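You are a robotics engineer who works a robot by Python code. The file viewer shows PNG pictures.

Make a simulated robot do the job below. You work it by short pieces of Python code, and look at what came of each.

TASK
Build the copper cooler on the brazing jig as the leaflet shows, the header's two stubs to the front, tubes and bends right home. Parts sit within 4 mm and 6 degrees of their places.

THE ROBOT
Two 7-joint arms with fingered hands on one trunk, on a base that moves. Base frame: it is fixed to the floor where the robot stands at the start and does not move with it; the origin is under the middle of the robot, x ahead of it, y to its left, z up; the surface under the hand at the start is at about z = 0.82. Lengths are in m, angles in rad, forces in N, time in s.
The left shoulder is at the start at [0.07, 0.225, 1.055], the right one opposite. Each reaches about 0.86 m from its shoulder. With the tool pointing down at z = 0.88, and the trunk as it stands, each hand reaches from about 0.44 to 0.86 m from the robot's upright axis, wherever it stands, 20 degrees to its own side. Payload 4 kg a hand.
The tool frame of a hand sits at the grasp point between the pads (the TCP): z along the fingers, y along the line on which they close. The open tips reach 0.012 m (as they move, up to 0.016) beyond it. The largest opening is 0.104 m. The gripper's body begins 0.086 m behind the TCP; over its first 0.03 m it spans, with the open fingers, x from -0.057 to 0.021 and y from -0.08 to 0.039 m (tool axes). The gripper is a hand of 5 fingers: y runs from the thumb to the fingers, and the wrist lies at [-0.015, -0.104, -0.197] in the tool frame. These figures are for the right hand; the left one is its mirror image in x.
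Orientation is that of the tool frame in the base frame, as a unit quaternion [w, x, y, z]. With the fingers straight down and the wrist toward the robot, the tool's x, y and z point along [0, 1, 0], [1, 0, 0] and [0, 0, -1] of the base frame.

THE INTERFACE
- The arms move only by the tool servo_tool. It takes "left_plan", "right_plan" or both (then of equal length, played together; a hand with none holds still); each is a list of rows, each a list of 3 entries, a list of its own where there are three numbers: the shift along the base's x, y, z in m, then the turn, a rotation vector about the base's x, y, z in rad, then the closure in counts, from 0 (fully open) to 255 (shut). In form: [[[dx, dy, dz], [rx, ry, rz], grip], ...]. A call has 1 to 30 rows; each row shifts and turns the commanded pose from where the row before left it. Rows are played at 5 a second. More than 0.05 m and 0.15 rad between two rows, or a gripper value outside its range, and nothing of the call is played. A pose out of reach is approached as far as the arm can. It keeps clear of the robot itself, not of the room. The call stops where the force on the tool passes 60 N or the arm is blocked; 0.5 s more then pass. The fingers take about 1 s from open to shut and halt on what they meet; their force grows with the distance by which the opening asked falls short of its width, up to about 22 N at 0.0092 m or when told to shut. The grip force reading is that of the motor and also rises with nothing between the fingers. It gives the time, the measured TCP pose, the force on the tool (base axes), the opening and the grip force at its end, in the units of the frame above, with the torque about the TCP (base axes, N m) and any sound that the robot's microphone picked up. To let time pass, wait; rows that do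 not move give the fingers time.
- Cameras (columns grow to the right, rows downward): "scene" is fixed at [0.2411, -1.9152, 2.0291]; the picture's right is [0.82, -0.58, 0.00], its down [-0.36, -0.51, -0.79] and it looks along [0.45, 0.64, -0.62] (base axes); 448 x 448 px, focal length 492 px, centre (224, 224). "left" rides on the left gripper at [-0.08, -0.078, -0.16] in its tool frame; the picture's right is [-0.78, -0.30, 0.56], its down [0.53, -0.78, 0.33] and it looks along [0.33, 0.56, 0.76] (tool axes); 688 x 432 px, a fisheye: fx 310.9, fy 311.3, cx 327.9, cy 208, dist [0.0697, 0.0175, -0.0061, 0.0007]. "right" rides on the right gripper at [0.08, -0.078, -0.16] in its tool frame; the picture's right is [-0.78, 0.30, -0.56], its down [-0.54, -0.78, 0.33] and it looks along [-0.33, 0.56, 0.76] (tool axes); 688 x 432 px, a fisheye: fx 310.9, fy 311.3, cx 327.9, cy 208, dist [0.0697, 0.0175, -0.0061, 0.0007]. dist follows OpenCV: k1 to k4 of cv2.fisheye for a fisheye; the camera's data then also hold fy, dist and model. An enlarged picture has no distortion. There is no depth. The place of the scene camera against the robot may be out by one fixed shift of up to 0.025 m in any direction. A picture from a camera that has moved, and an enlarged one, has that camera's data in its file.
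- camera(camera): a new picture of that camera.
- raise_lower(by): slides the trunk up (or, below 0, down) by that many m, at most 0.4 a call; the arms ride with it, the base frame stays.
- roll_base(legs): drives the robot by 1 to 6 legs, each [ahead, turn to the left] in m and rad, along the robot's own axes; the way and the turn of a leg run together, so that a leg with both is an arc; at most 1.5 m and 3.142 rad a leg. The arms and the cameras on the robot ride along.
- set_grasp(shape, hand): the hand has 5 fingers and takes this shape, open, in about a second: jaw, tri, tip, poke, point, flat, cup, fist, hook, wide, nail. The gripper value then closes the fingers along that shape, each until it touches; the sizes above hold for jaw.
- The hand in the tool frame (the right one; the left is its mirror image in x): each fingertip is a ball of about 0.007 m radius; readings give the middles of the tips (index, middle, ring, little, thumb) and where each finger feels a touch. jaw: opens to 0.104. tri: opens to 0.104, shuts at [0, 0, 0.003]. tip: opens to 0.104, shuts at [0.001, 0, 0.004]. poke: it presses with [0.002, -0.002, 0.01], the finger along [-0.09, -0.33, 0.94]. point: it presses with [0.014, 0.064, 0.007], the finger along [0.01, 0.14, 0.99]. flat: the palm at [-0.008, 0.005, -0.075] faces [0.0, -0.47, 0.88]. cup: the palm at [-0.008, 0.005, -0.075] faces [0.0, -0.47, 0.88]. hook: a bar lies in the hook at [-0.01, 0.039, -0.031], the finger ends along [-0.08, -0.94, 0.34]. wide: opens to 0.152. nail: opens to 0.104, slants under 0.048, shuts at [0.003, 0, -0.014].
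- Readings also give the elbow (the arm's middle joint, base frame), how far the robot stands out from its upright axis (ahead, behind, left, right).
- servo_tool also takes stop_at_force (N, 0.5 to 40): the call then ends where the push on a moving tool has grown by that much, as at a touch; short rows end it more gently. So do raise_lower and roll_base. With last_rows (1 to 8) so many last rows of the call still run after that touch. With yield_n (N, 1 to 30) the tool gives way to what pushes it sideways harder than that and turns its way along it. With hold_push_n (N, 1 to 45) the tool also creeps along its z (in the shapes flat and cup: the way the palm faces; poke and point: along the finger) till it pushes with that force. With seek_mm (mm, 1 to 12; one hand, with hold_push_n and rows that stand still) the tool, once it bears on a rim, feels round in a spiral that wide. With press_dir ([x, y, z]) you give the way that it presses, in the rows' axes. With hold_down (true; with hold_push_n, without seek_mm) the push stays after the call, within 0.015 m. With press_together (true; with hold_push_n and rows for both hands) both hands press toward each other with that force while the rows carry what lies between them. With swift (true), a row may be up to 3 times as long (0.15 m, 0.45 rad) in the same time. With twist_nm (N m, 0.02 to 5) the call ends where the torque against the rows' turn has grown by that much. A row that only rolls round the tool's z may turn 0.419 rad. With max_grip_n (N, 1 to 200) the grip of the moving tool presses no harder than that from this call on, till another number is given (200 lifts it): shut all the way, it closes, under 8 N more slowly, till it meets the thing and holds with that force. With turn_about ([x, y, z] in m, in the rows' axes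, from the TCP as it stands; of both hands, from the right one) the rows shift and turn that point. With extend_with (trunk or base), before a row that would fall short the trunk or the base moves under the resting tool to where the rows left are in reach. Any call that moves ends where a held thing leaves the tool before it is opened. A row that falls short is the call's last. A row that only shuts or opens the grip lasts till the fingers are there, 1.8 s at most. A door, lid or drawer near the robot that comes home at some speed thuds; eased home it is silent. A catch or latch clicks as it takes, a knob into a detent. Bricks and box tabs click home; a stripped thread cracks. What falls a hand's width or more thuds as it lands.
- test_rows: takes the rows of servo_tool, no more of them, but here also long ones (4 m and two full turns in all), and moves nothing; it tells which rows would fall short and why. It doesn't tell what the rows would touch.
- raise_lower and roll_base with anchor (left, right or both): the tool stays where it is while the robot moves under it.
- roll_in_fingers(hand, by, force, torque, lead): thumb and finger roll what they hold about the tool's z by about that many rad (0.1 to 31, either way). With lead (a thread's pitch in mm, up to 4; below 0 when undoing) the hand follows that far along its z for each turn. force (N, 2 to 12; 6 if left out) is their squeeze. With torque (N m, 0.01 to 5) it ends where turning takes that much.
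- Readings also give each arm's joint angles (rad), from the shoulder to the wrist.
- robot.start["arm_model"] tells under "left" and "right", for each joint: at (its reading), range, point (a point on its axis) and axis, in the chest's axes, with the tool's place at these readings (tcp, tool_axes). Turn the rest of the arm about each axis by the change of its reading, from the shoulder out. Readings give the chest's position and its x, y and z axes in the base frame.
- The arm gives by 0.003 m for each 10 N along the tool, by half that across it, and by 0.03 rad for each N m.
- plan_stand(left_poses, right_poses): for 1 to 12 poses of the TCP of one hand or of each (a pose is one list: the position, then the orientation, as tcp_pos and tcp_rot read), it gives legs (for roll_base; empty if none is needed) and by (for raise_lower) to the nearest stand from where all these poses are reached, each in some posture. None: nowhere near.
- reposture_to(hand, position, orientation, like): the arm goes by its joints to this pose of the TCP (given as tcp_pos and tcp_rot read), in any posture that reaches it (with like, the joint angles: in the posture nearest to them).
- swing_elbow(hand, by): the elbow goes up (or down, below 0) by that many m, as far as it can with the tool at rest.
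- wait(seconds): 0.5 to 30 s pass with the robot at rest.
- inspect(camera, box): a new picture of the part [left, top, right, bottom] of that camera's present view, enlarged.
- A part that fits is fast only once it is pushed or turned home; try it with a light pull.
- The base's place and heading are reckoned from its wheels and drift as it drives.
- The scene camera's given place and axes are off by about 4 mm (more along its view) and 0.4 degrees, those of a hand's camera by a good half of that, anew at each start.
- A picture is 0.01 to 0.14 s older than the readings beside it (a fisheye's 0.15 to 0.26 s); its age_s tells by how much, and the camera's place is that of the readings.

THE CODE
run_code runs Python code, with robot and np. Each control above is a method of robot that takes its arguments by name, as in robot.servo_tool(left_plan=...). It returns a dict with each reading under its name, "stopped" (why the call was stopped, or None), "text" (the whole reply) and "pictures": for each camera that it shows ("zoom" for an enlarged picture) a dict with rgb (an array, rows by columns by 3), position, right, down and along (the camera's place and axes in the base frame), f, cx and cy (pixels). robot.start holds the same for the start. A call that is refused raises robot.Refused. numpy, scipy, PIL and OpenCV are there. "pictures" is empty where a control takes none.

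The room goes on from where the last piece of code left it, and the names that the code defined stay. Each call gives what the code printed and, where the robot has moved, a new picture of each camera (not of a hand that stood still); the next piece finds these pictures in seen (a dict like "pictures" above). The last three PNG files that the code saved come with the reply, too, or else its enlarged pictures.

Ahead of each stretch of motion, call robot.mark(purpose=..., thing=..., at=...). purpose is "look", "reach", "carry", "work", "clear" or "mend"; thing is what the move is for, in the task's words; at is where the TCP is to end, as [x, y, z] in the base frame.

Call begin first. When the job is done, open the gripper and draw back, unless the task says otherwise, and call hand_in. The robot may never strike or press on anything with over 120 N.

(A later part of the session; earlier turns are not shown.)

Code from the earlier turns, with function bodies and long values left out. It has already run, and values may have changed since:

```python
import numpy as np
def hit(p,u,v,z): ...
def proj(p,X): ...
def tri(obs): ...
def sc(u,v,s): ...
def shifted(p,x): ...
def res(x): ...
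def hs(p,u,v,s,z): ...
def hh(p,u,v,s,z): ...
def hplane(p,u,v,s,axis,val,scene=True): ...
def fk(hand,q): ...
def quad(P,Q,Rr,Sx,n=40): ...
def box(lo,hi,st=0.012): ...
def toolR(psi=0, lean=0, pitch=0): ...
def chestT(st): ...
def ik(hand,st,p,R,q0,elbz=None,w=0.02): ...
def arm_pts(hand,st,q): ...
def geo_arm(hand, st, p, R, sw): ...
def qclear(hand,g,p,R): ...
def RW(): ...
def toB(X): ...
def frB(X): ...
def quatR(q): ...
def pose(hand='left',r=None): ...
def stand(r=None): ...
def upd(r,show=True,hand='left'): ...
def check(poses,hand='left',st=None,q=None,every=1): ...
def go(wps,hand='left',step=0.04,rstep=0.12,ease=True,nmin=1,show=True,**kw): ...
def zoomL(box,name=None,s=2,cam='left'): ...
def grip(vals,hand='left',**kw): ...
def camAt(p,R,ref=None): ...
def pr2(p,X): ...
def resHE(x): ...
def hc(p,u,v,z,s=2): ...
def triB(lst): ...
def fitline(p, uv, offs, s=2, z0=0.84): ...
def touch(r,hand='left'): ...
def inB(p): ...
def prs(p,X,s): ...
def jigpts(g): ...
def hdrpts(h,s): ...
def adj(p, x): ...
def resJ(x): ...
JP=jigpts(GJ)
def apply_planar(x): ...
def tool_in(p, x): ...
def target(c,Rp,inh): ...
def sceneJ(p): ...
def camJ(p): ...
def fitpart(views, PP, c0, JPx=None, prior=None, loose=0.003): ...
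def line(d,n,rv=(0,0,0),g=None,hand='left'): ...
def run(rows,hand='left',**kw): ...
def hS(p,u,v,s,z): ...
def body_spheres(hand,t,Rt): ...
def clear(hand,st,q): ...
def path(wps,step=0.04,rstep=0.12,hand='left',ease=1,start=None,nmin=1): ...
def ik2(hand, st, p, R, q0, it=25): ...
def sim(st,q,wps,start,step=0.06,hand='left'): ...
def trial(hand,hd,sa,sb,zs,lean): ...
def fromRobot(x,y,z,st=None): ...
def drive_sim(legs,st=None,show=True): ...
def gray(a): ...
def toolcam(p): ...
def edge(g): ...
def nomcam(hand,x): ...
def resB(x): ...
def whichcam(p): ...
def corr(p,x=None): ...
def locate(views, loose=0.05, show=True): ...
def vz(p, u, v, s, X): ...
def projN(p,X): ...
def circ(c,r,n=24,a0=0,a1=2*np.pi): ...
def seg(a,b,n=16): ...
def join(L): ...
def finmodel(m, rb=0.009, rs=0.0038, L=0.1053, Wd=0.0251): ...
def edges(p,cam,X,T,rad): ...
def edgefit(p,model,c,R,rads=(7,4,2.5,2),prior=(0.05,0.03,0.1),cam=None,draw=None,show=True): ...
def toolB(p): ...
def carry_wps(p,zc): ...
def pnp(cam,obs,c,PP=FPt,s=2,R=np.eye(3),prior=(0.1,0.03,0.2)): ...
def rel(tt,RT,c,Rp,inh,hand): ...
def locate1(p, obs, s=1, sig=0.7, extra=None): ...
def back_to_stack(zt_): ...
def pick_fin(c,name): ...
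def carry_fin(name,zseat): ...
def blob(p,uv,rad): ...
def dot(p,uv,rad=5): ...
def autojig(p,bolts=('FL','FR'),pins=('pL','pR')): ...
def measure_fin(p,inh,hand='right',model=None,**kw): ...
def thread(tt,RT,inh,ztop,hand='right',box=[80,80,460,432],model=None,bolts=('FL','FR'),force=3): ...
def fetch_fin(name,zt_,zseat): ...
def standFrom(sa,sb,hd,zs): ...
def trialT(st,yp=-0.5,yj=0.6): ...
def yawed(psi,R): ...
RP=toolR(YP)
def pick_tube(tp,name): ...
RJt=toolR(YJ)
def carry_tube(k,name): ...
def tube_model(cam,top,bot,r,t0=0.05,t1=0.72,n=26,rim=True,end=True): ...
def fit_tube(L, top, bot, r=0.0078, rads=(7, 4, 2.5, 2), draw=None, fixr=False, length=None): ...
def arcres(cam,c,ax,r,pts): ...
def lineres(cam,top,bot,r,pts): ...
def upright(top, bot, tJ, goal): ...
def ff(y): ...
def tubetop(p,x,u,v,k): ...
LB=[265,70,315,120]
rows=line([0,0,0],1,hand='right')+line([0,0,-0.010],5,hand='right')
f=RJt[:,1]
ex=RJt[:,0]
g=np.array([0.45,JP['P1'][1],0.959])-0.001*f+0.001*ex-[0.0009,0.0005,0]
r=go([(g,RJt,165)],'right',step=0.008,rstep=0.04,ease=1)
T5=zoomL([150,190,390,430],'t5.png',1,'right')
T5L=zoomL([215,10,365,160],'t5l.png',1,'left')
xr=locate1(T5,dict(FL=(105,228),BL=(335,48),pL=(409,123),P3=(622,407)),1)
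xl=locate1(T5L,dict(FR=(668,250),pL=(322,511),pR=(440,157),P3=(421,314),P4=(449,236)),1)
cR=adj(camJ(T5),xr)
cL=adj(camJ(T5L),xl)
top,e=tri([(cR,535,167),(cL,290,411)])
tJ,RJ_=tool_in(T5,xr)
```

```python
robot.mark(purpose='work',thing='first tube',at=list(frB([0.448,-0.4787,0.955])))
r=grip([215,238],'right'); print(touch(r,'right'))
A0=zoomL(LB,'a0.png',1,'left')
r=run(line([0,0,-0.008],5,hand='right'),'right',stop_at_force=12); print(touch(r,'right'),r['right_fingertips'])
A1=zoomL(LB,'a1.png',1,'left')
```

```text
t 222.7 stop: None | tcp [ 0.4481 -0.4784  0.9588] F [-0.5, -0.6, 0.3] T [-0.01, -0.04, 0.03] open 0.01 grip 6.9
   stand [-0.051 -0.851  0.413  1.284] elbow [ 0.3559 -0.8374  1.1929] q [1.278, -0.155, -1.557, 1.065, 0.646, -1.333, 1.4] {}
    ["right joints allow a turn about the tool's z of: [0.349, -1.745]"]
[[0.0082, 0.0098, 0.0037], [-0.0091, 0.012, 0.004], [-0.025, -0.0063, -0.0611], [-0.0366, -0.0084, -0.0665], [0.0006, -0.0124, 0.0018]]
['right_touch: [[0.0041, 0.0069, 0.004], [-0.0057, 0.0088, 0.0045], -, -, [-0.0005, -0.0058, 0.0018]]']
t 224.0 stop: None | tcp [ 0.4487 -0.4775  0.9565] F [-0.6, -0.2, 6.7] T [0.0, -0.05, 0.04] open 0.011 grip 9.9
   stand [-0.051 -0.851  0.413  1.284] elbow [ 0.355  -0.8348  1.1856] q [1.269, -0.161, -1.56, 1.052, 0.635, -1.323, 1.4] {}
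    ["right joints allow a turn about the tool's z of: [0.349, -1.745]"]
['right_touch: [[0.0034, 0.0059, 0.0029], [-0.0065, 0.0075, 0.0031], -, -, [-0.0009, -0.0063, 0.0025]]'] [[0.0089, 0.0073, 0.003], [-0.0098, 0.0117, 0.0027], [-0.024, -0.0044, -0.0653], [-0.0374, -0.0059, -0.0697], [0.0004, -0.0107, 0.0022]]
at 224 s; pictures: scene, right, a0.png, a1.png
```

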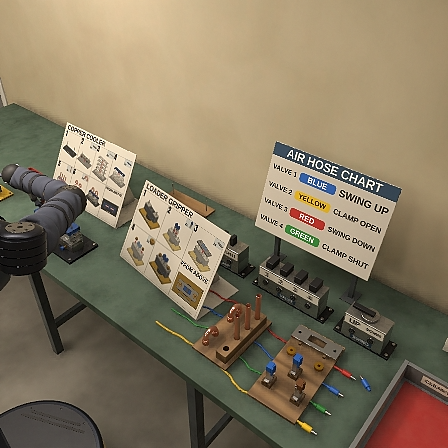

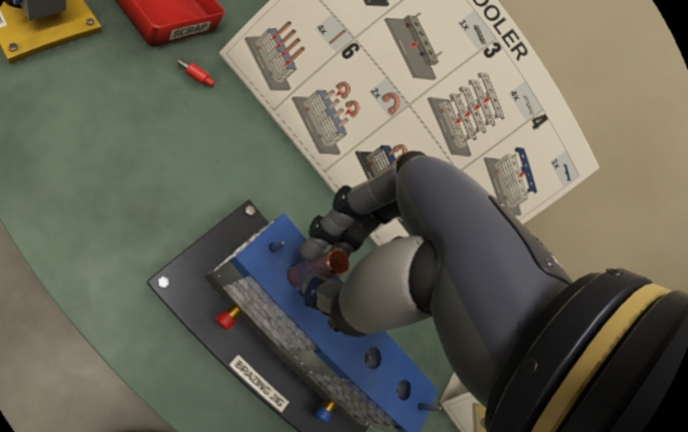

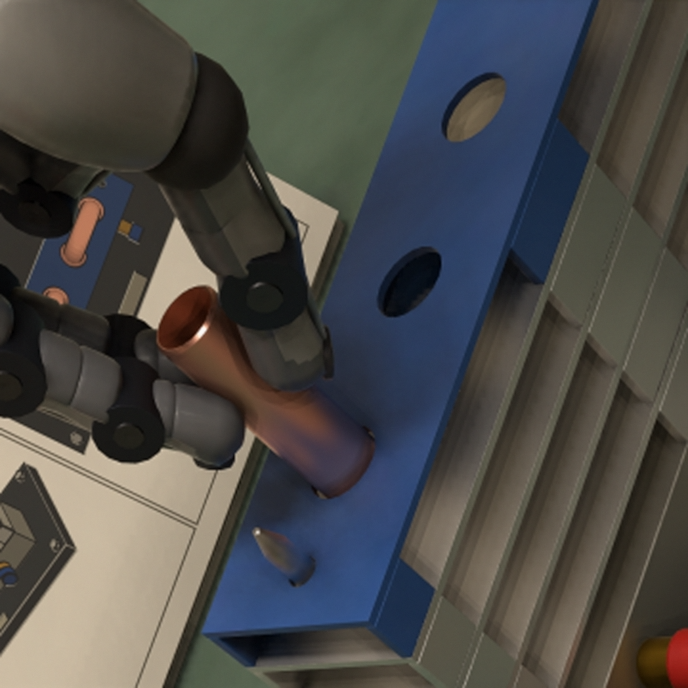

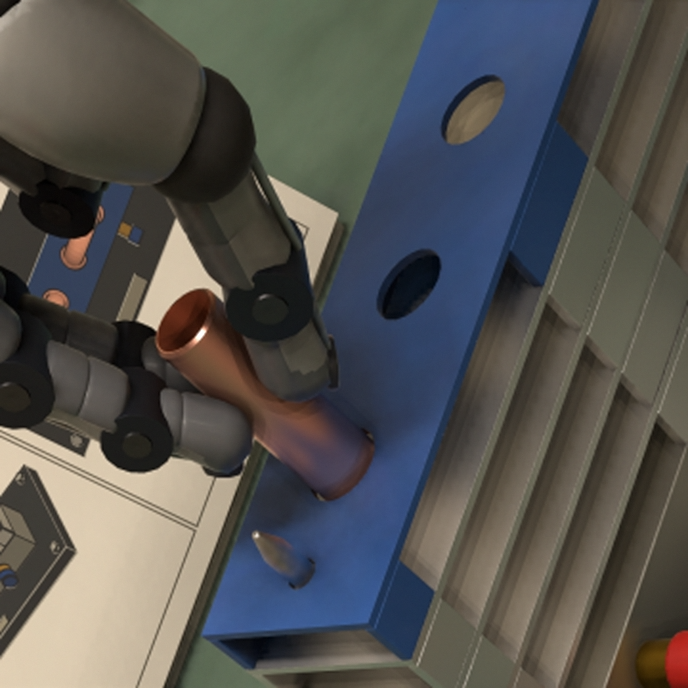

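```python
robot.mark(purpose='work',thing='first tube',at=list(frB([0.448,-0.4785,0.962])))
r=run(line([0,0,0.008],4,hand='right')+line([0,0,0],2,hand='right'),'right'); print(touch(r,'right'),r['right_fingertips'])
A2=zoomL(LB,'a2.png',1,'left')
```

```text
t 226.3 stop: None | tcp [ 0.4479 -0.4774  0.9606] F [0.0, -0.4, 0.5] T [-0.02, -0.01, -0.03] open 0.0115 grip 7.3
   stand [-0.051 -0.851  0.413  1.282] elbow [ 0.3557 -0.835   1.1905] q [1.274, -0.161, -1.552, 1.058, 0.641, -1.333, 1.396] {}
    ["right joints allow a turn about the tool's z of: [0.349, -1.745]"]
['right_touch: [[0.0039, 0.0062, 0.0032], [-0.0067, 0.0076, 0.003], -, -, [-0.0007, -0.0056, 0.002]]'] [[0.0082, 0.0081, 0.003], [-0.0098, 0.0117, 0.0027], [-0.024, -0.0044, -0.0653], [-0.0374, -0.0059, -0.0697], [-0.0001, -0.0117, 0.0011]]
at 226 s; pictures: scene, right, a2.png
```

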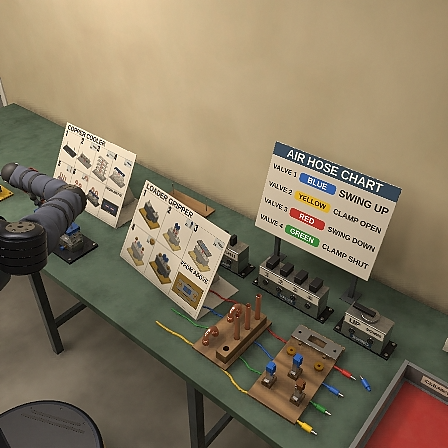

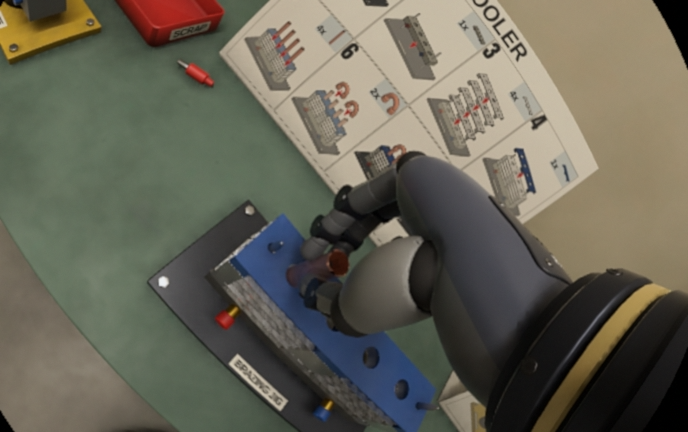

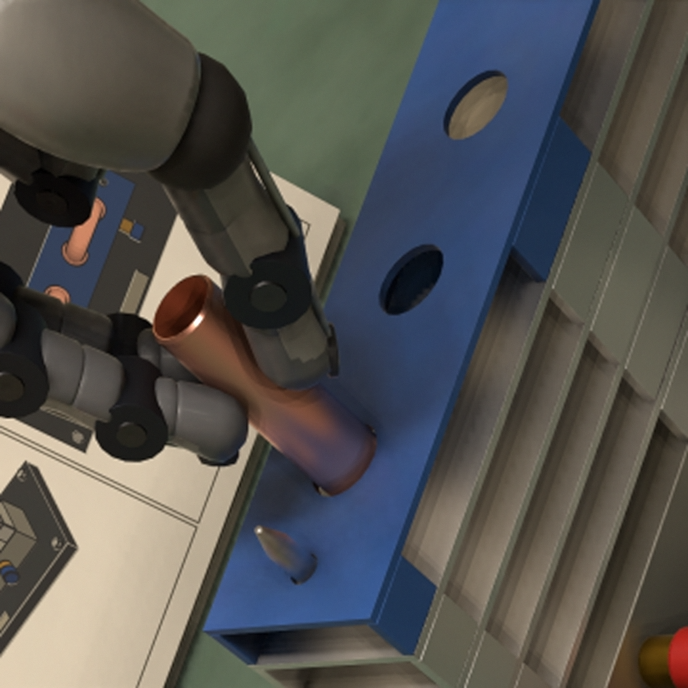

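```python
robot.mark(purpose='work',thing='first tube',at=list(frB([0.448,-0.4785,0.953])))
r=run(line([0,0,-0.022],11,g=245,hand='right'),'right',stop_at_force=16); print(touch(r,'right'),r['right_fingertips'])
A3=zoomL(LB,'a3.png',1,'left')
```

```text
t 229.0 stop: None | tcp [ 0.4452 -0.4762  0.9455] F [0.4, 1.6, 14.3] T [-0.01, -0.13, 0.02] open 0.0101 grip 15.4
   stand [-0.051 -0.851  0.413  1.283] elbow [ 0.3534 -0.8361  1.1809] q [1.246, -0.169, -1.562, 1.031, 0.611, -1.306, 1.403] {}
    ["right joints allow a turn about the tool's z of: [0.349, -1.745]"]
['right_touch: [[0.0025, 0.0034, 0.0021], [-0.0083, 0.0099, 0.0025], -, -, [-0.0002, -0.0041, 0.0004]]'] [[0.0085, 0.0042, 0.0016], [-0.0098, 0.0129, 0.0031], [-0.024, -0.0044, -0.0653], [-0.0374, -0.0059, -0.0697], [0.002, -0.0078, 0.0012]]
at 229 s; pictures: scene, right, a3.png
```

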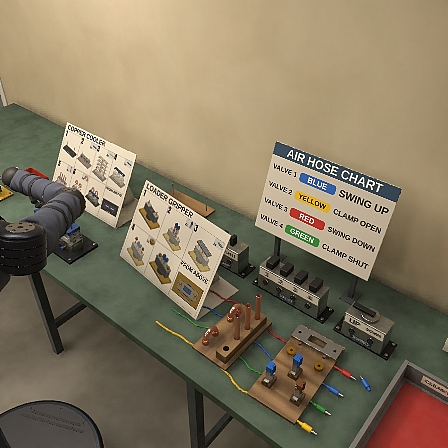

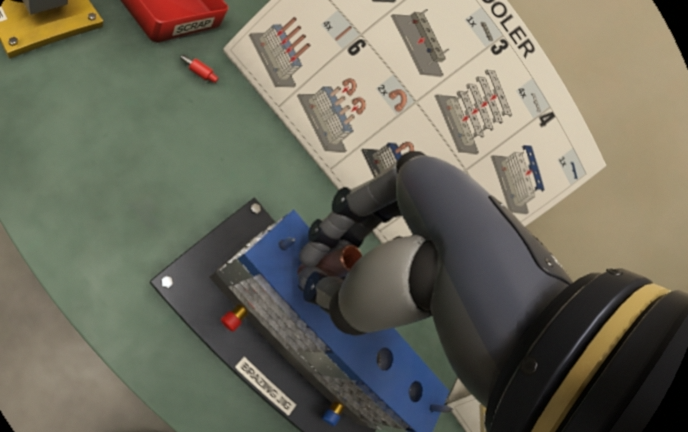

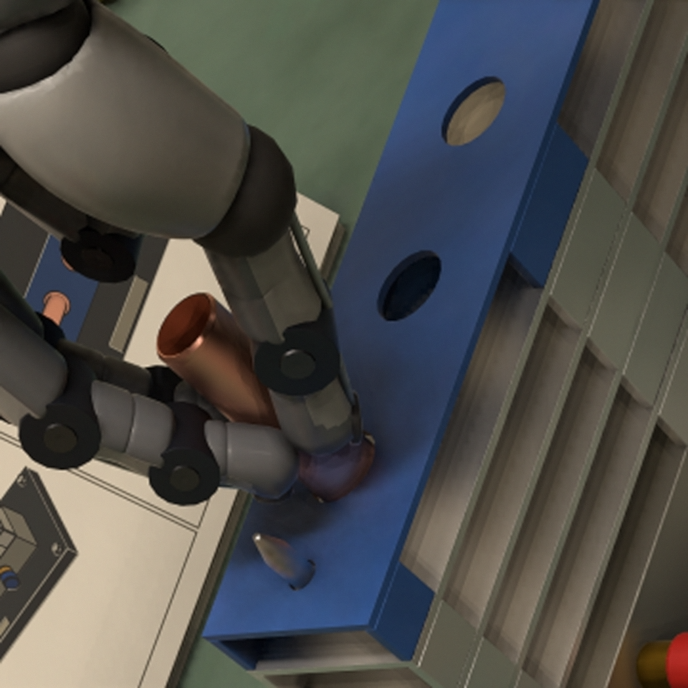

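```python
Z6=zoomL([285,68,375,158],'z6.png',2,'right')
Z7=zoomL([225,105,280,150],'z7.png',2,'left')
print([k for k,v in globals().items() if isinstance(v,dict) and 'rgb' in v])
```

```text
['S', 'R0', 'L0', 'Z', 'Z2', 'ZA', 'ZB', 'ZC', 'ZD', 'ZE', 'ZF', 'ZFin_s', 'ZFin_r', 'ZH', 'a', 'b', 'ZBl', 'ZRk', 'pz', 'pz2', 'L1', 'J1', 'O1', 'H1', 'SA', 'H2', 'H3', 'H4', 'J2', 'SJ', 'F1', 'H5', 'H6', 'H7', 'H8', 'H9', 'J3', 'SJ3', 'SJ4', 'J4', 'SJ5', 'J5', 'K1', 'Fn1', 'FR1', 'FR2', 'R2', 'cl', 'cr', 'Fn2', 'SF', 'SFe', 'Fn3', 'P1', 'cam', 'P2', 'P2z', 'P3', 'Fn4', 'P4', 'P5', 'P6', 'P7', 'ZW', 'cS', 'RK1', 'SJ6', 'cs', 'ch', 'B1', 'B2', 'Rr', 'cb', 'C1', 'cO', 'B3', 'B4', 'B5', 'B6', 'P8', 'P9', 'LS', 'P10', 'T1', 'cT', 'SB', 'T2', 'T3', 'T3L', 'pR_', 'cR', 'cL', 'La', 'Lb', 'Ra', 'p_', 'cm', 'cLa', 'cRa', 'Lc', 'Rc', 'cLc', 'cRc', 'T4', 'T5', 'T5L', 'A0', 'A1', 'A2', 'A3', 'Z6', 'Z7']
at 229 s; pictures: z6.png, z7.png
```

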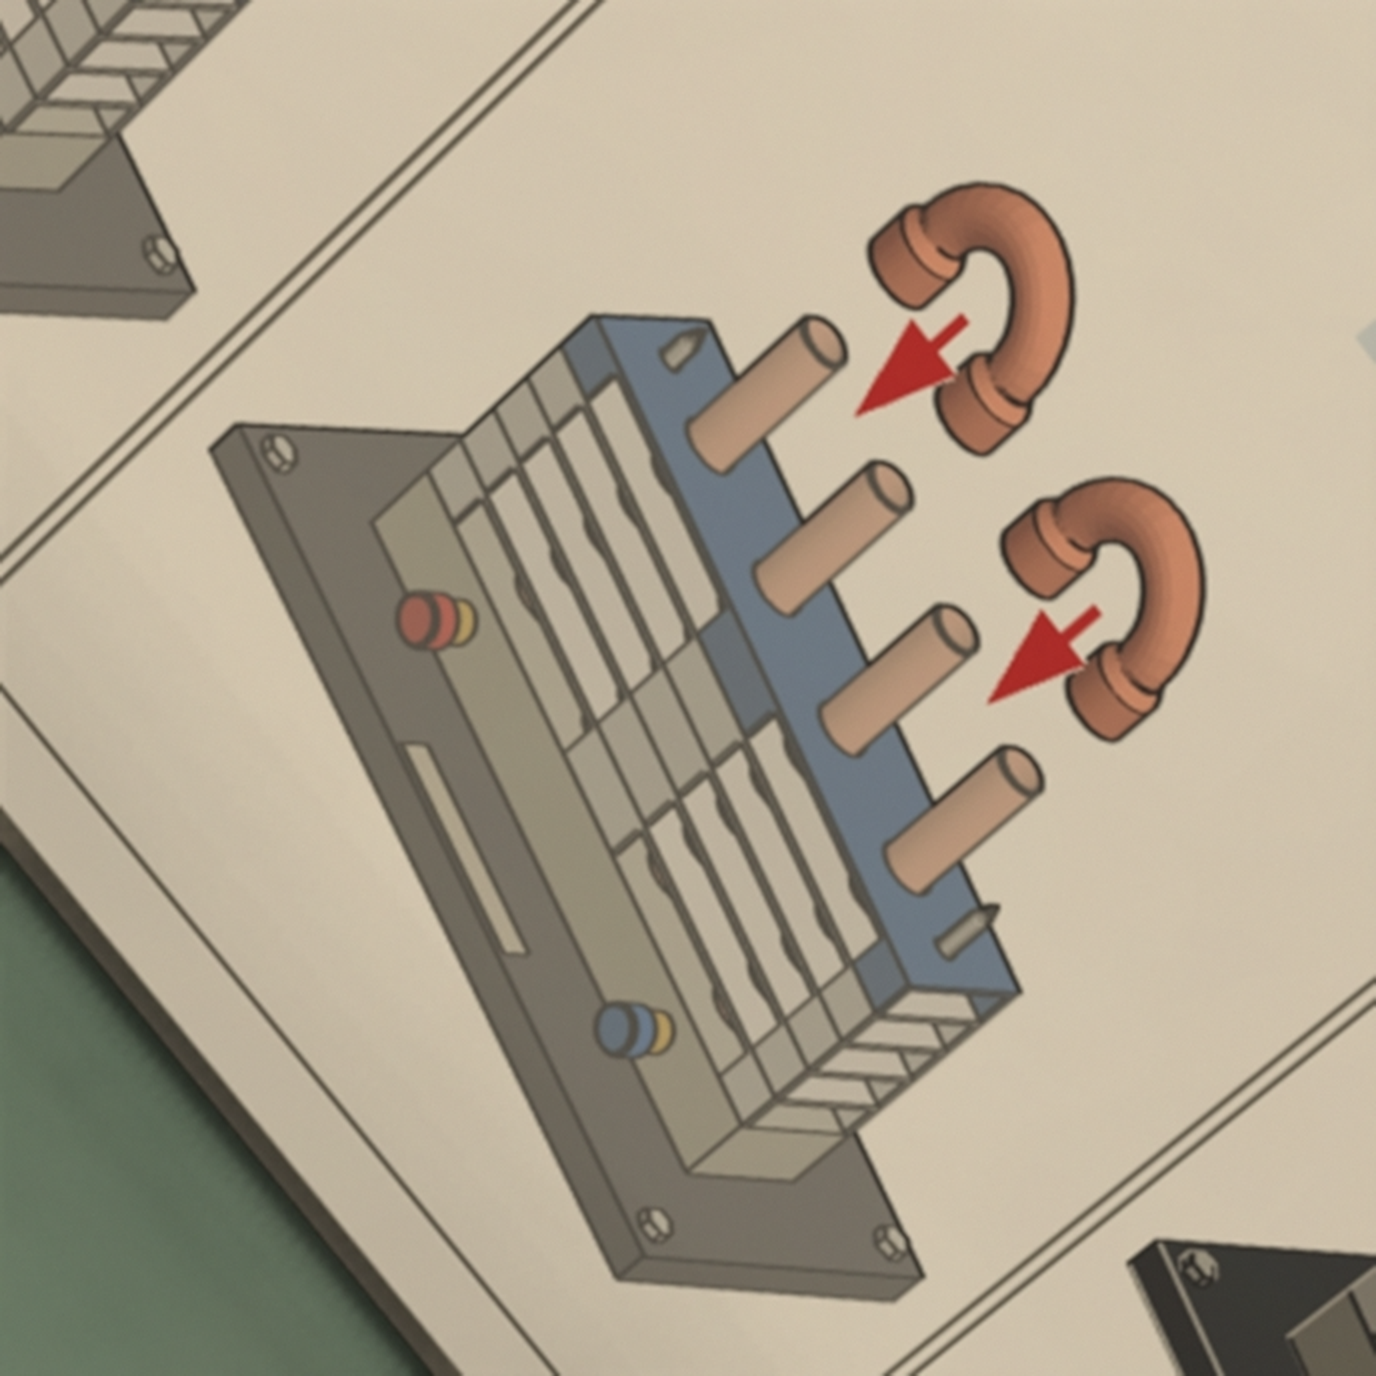

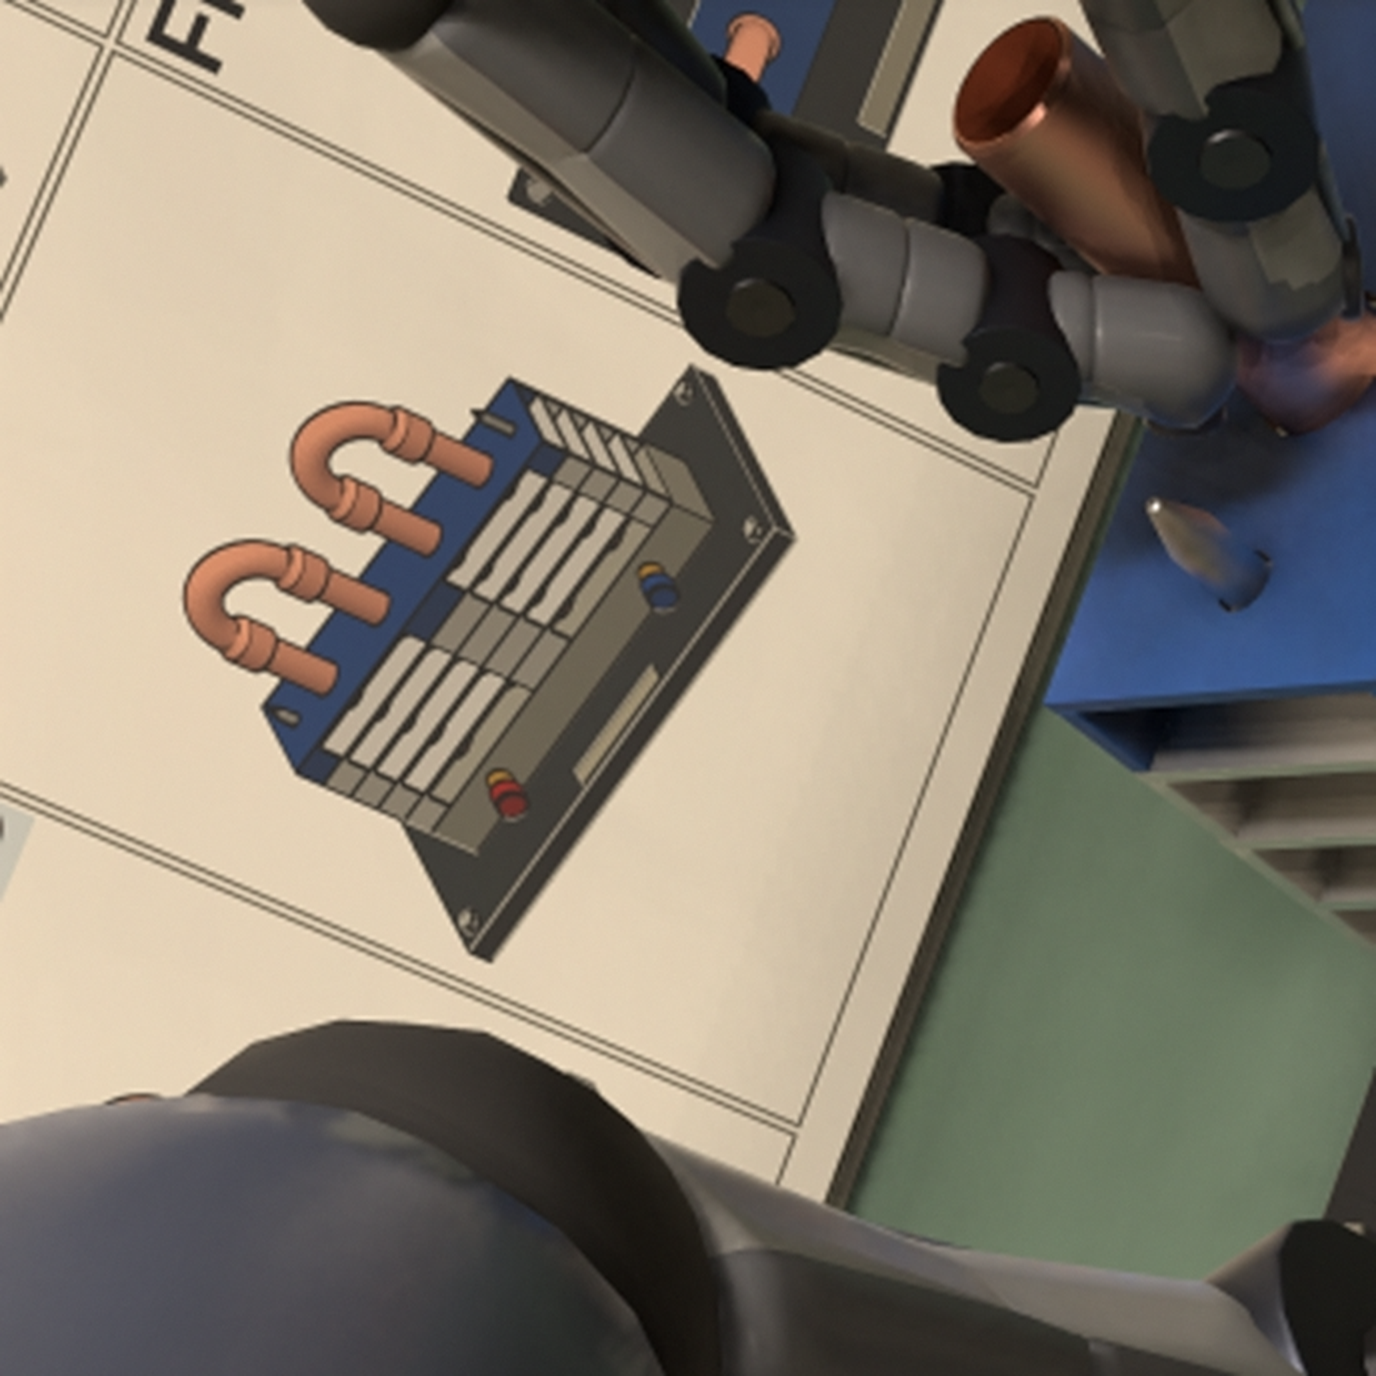

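```python
def dlt(X,U):
    X=np.array(X,float);U=np.array(U,float); m=X.mean(0); A=[]
    for x,(u,v) in zip((X-m)*10,(U-688)/688):
        h=np.r_[x,1]; A+=[np.r_[h,0*h,-u*h],np.r_[0*h,h,-v*h]]
    P=np.linalg.svd(np.array(A))[2][-1].reshape(3,4)
    def f(x): w=P@np.r_[(np.array(x)-m)*10,1]; return w[:2]/w[2]*688+688
    return f
up=lambda k,z: [JP[k][0],JP[k][1],z]
X=[up('HcFL',0.9267),up('HcBL',0.9267),up('HcFR',0.9267),up('HcBR',0.9267),JP['HbFL'],JP['HbFR'],JP['HbBR'],JP['HcFL'],JP['HcFR'],JP['FL'],JP['FR'],JP['BR'],JP['pL'],JP['pR']]
U=[(594,316),(709,320),(910,988),(1021,992),(373,522),(688,1169),(795,1181),(430,472),(744,1124),(280,453),(654,1224),(890,1242),(706,329),(999,906)]
f6=dlt(X,U); print(np.round([f6(x)-u for x,u in zip(X,U)],1).tolist())
for k,uv in enumerate([(824,342),(890,487),(956,629),(1021,771)]):
    zs=np.arange(0.95,1.0,0.0001); d=[np.linalg.norm(f6(up('P%d'%(k+1),z))-uv) for z in zs]; print(k,zs[np.argmin(d)],min(d))
robot.mark(purpose='work',thing='first tube',at=list(frB([0.446,-0.477,0.952])))
r=run(line([0,0,0.016],6,hand='right')+line([0,0,0],2,hand='right'),'right'); print(touch(r,'right'),r['right_fingertips'])
A2=zoomL(LB,'a2.png',1,'left')
```

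```text
[[2.4, -0.3], [-0.5, 0.3], [0.9, -2.6], [0.2, 0.5], [-0.7, 2.5], [-2.9, 3.1], [-3.2, -1.2], [-3.3, 1.8], [-4.1, 2.8], [3.1, -4.0], [4.2, -1.7], [5.3, -2.1], [-0.2, -0.5], [-1.0, 1.5]]
0 0.9719999999999975 0.8372659325124382
1 0.9717999999999976 1.3401724211156607
2 0.9719999999999975 2.3008617753750253
3 0.9718999999999975 2.146621221318883
t 231.1 stop: None | tcp [ 0.4468 -0.4757  0.9548] F [-0.9, 3.7, 0.1] T [0.0, 0.0, 0.02] open 0.0067 grip 9.2
   stand [-0.051 -0.851  0.415  1.281] elbow [ 0.3563 -0.8373  1.1856] q [1.272, -0.161, -1.569, 1.056, 0.646, -1.321, 1.407] {}
    ["right joints allow a turn about the tool's z of: [0.349, -1.745]"]
['right_touch: [[0.001, 0.0029, 0.0033], [-0.0084, 0.0093, 0.0043], -, -, [-0.003, -0.0044, 0.0017]]'] [[0.0068, 0.0041, 0.0019], [-0.0094, 0.014, 0.0042], [-0.024, -0.0044, -0.0653], [-0.0374, -0.0059, -0.0697], [-0.0002, -0.0084, 0.0021]]
at 231 s; pictures: scene, right, a2.png
```

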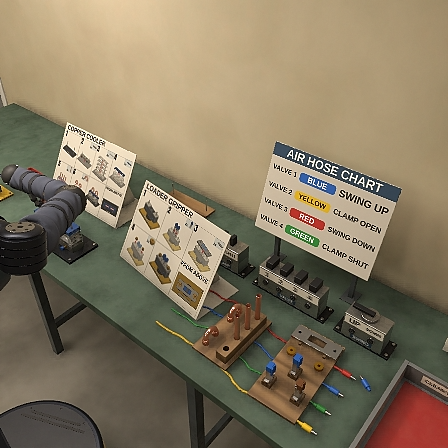

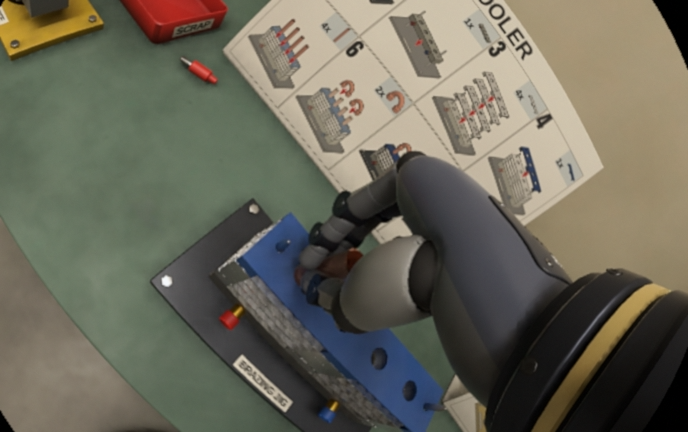

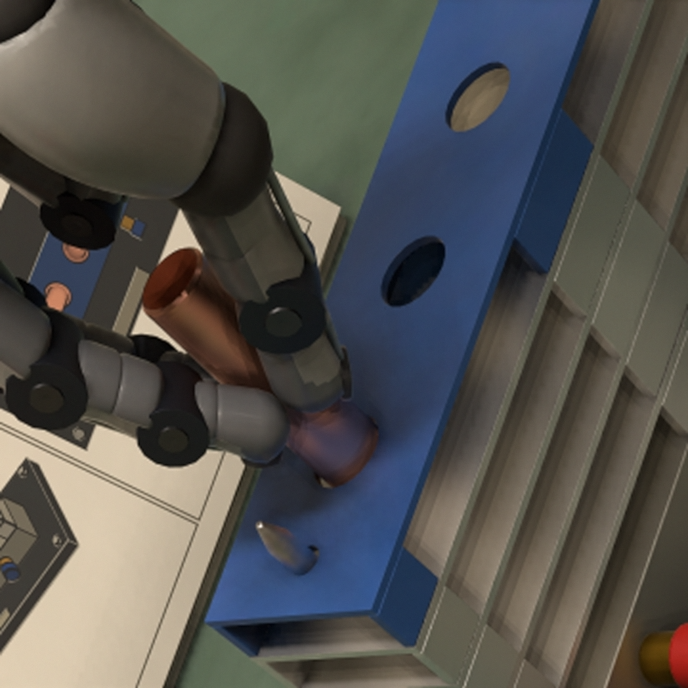

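```python
robot.mark(purpose='work',thing='first tube',at=list(frB([0.447,-0.477,0.947])))
r=run(line([0.0005,0.001,-0.011],5,hand='right'),'right',stop_at_force=4); print(touch(r,'right'))
A3=zoomL(LB,'a3.png',1,'left')
p,R=pose('right')
robot.mark(purpose='clear',thing='first tube',at=list(frB(p+[0,0,0.05])))
r=run(line([0,0,0],2,g=160,hand='right'),'right')
TK=[np.array(x) for x in[(0.4836,-1.3604),(0.5332,-1.3607),(0.583,-1.361)]]
def to_rack(tp,name,z=0.99):
    p,R=pose('right'); f=RP[:,1]; e=np.r_[tp,z]-0.001*f
    robot.mark(purpose='reach',thing=name,at=list(frB(e-[0,0,z-0.95])))
    wps=[([p[0],p[1],0.985],R,160),([p[0]+0.003,p[1]-0.012,1.01],R,160),([0.48,min(-0.65,p[1]-0.13),1.03],toolR(0.22),160),([0.51,-1.0,1.03],toolR(-0.1),160),([0.5*e[0]+0.5*0.47,-1.30,1.015],RP,160),(e,RP,160)]
    rows,poses=path(wps,hand='right',step=0.045,ease=2); t_=robot.test_rows(right_plan=rows[:30])['text']; print(len(rows),t_[:60]); assert t_.startswith('every')
    return go(wps,'right',step=0.045,ease=2)
r=to_rack(TK[0],'second tube')
T6=zoomL([200,150,440,390],'t6.png',2,'right')
T6L=zoomL([215,10,365,160],'t6l.png',2,'left')
```

```text
t 232.8 stop: stopped in row 5 (right hand): the force on the tool changed by as much as was asked; the commanded pose now lies on the row's line, as far along as the tool got | tcp [ 0.4479 -0.4752  0.9476] F [-0.5, 1.4, 1.0] T [0.03, -0.01, 0.01] open 0.0083 grip 10.9
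   stand [-0.051 -0.851  0.413  1.281] elbow [ 0.3533 -0.8349  1.1827] q [1.26, -0.168, -1.571, 1.037, 0.635, -1.309, 1.405] {}
    ["right joints allow a turn about the tool's z of: [0.349, -1.745]", "stopped in row 5 (right hand): the force on the tool changed by as much as was asked; the commanded pose now lies on the row's line, as far along as the tool got"]
['right_touch: [[0.0015, 0.0036, 0.0018], [-0.0073, 0.0088, 0.0039], -, -, [-0.0035, -0.0063, 0.0021]]']
t 234.3 stop: None | tcp [ 0.4482 -0.4763  0.9473] F [-0.3, -0.5, 0.0] T [0.0, 0.0, -0.01] open 0.0395 grip 0.0
   stand [-0.051 -0.851  0.413  1.282] elbow [ 0.3533 -0.8349  1.1827] q [1.26, -0.166, -1.571, 1.038, 0.635, -1.311, 1.405] {}
    ["right joints allow a turn about the tool's z of: [0.349, -1.745]"]
24 every row is in reach
right fingertips at the last pose, as 
t 239.6 stop: None | tcp [ 0.4819 -1.3598  0.9901] F [-0.4, 0.2, -0.5] T [-0.02, 0.01, 0.02] open 0.0395 grip 0.1
   stand [-0.051 -0.851  0.413  1.285] elbow [ 0.1109 -1.3497  1.344 ] q [1.112, 2.053, -1.656, 1.829, 1.005, -0.586, 1.075] {}
    ["right joints allow a turn about the tool's z of: [2.618, -0.175]"]
   err [-0.8367  0.1908  0.1   ] mm [ 0.0035 -0.0028  0.002 ]
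at 240 s; pictures: scene, right, a3.png, t6.png, t6l.png
```

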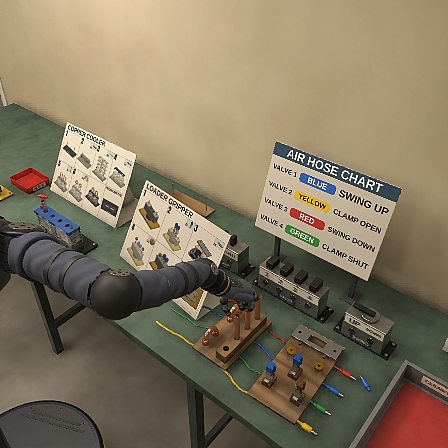

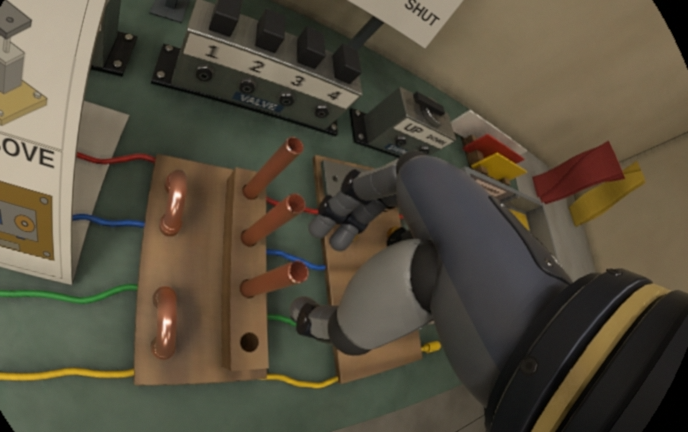

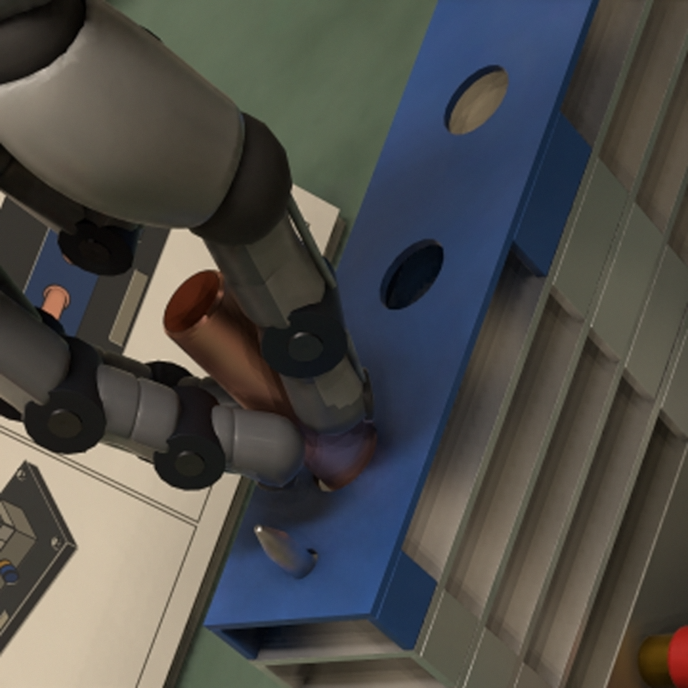

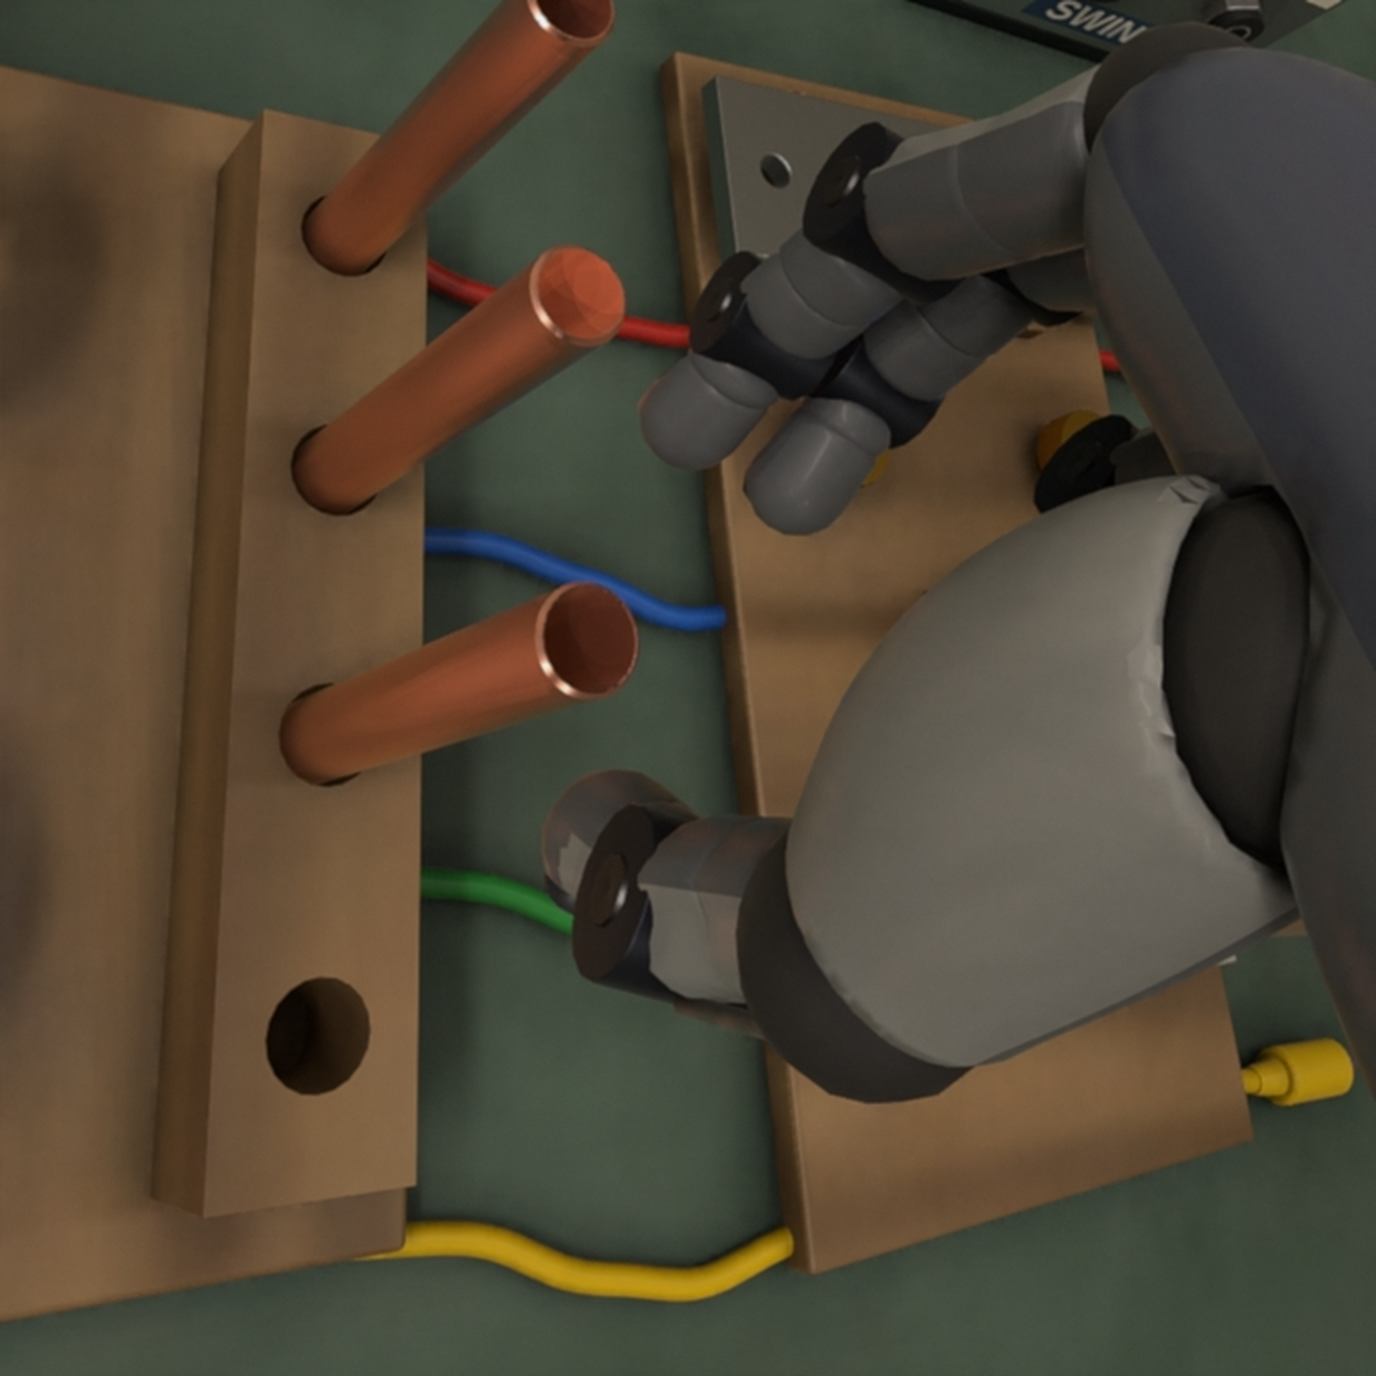

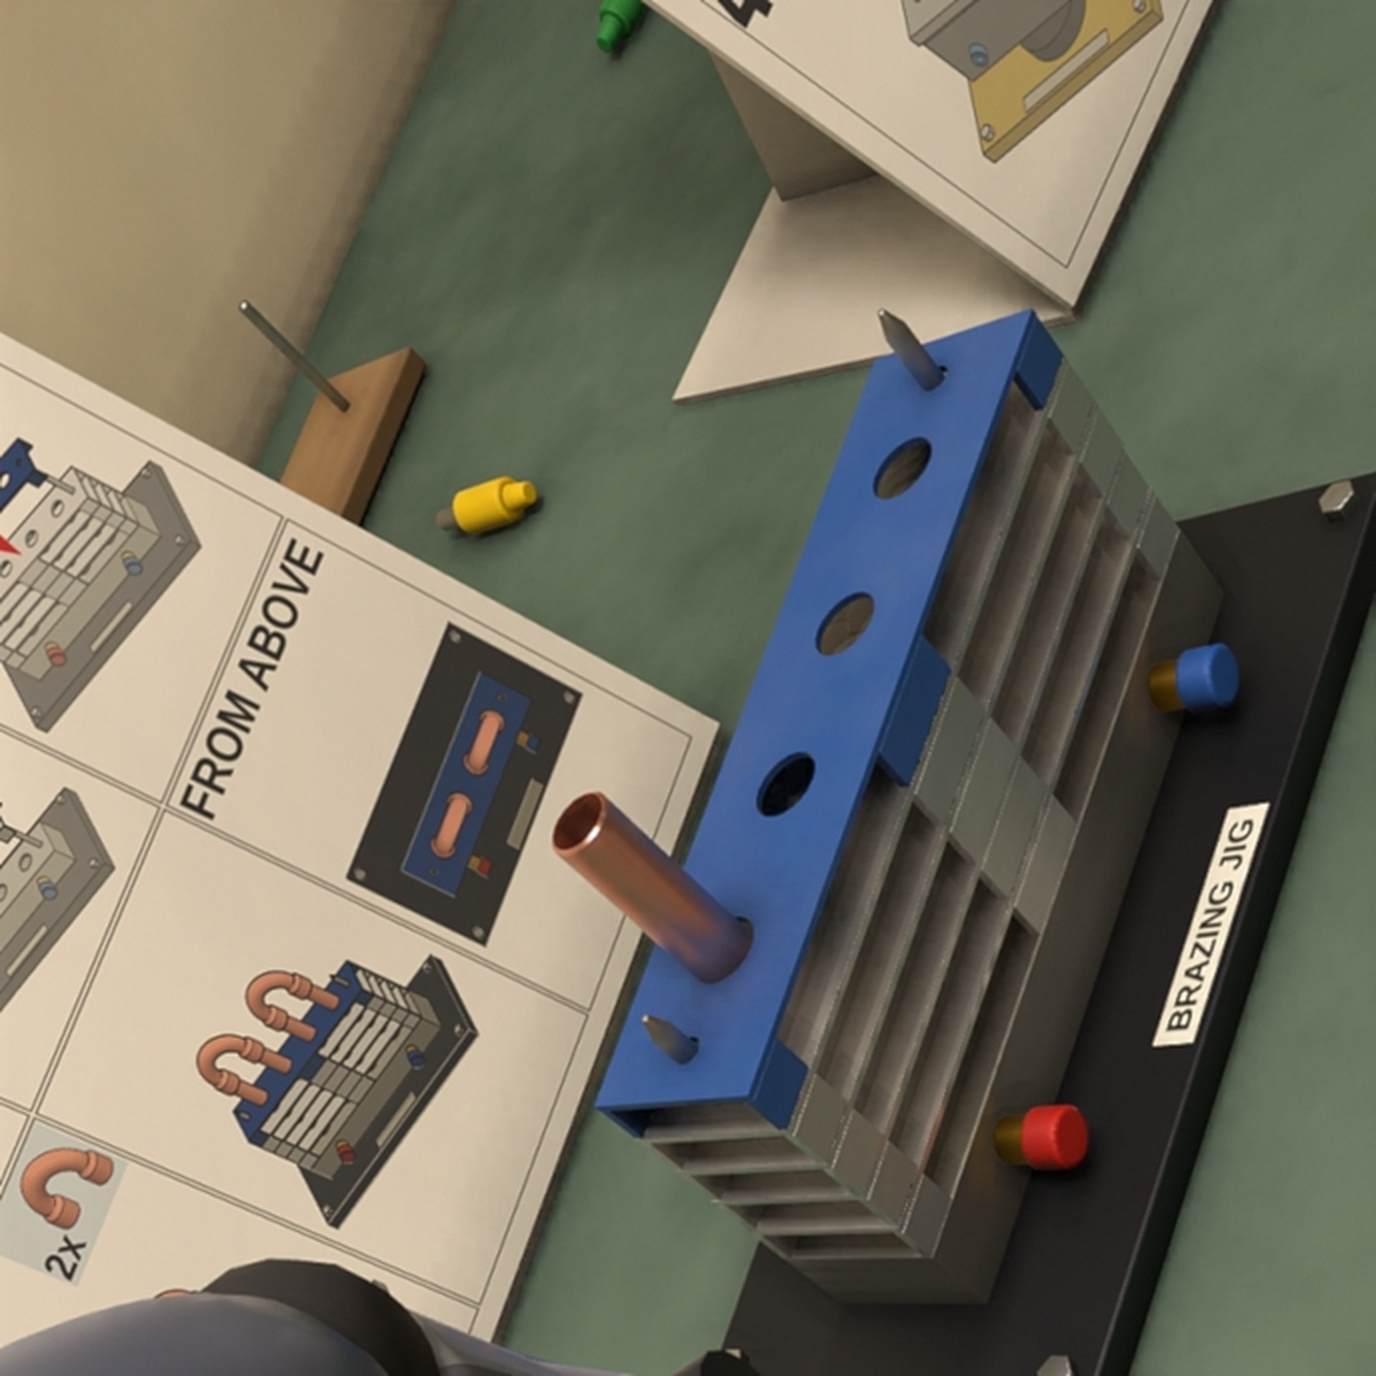

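```python
cT=camJ(T6); tt,RT=toolB(T6)
for z in(0.960,0.963,0.966): 
    X=hit(cT,*sc(587,640,2),z); print(z,X,RT.T@(X-tt), 0.0158*T6['f']*2/((X-cT['position'])@cT['along']))
print('hole',hit(cT,*sc(330,735,2),0.865),hit(cT,*sc(318,1036,2),0.865),hit(cT,*sc(339,470,2),0.865))
print(hit(cT,*sc(578,297,2),0.963))
Zt=zoomL([262,125,322,225],'zt.png',1,'right')
xl=locate1(T6L,dict(FR=(1336,498),pL=(646,1020),pR=(882,313)),2)
print(tubetop(T6L,xl,*sc(580,824,2),0))
cL=adj(camJ(T6L),xl); print([hit(cL,*sc(u,v,2),0.9267) for u,v in[(786,784),(845,624),(902,468)]])
```

```text
0.96 [ 0.4832 -1.3609  0.96  ] [-0.0005  0.0016  0.0301] 115.71239466443646
0.963 [ 0.4826 -1.3592  0.963 ] [0.0007 0.0004 0.0271] 117.59107454567352
0.966 [ 0.4821 -1.3575  0.966 ] [ 0.002  -0.0008  0.0241] 119.53176484452513
hole [ 0.4824 -1.3595  0.865 ] [ 0.4324 -1.3587  0.865 ] [ 0.5325 -1.36    0.865 ]
[ 0.5324 -1.3596  0.963 ]
  cam corr [-0.0016  0.0025 -0.0007  0.0014  0.0018 -0.0007] [ 0.3 -0.3 -0.1 -0.1  0.   0.5]
(np.float64(0.9735), np.float64(0.1))
[array([ 0.45  , -0.524 ,  0.9267]), array([ 0.4498, -0.5679,  0.9267]), array([ 0.4498, -0.6122,  0.9267])]
at 240 s; pictures: zt.png
```

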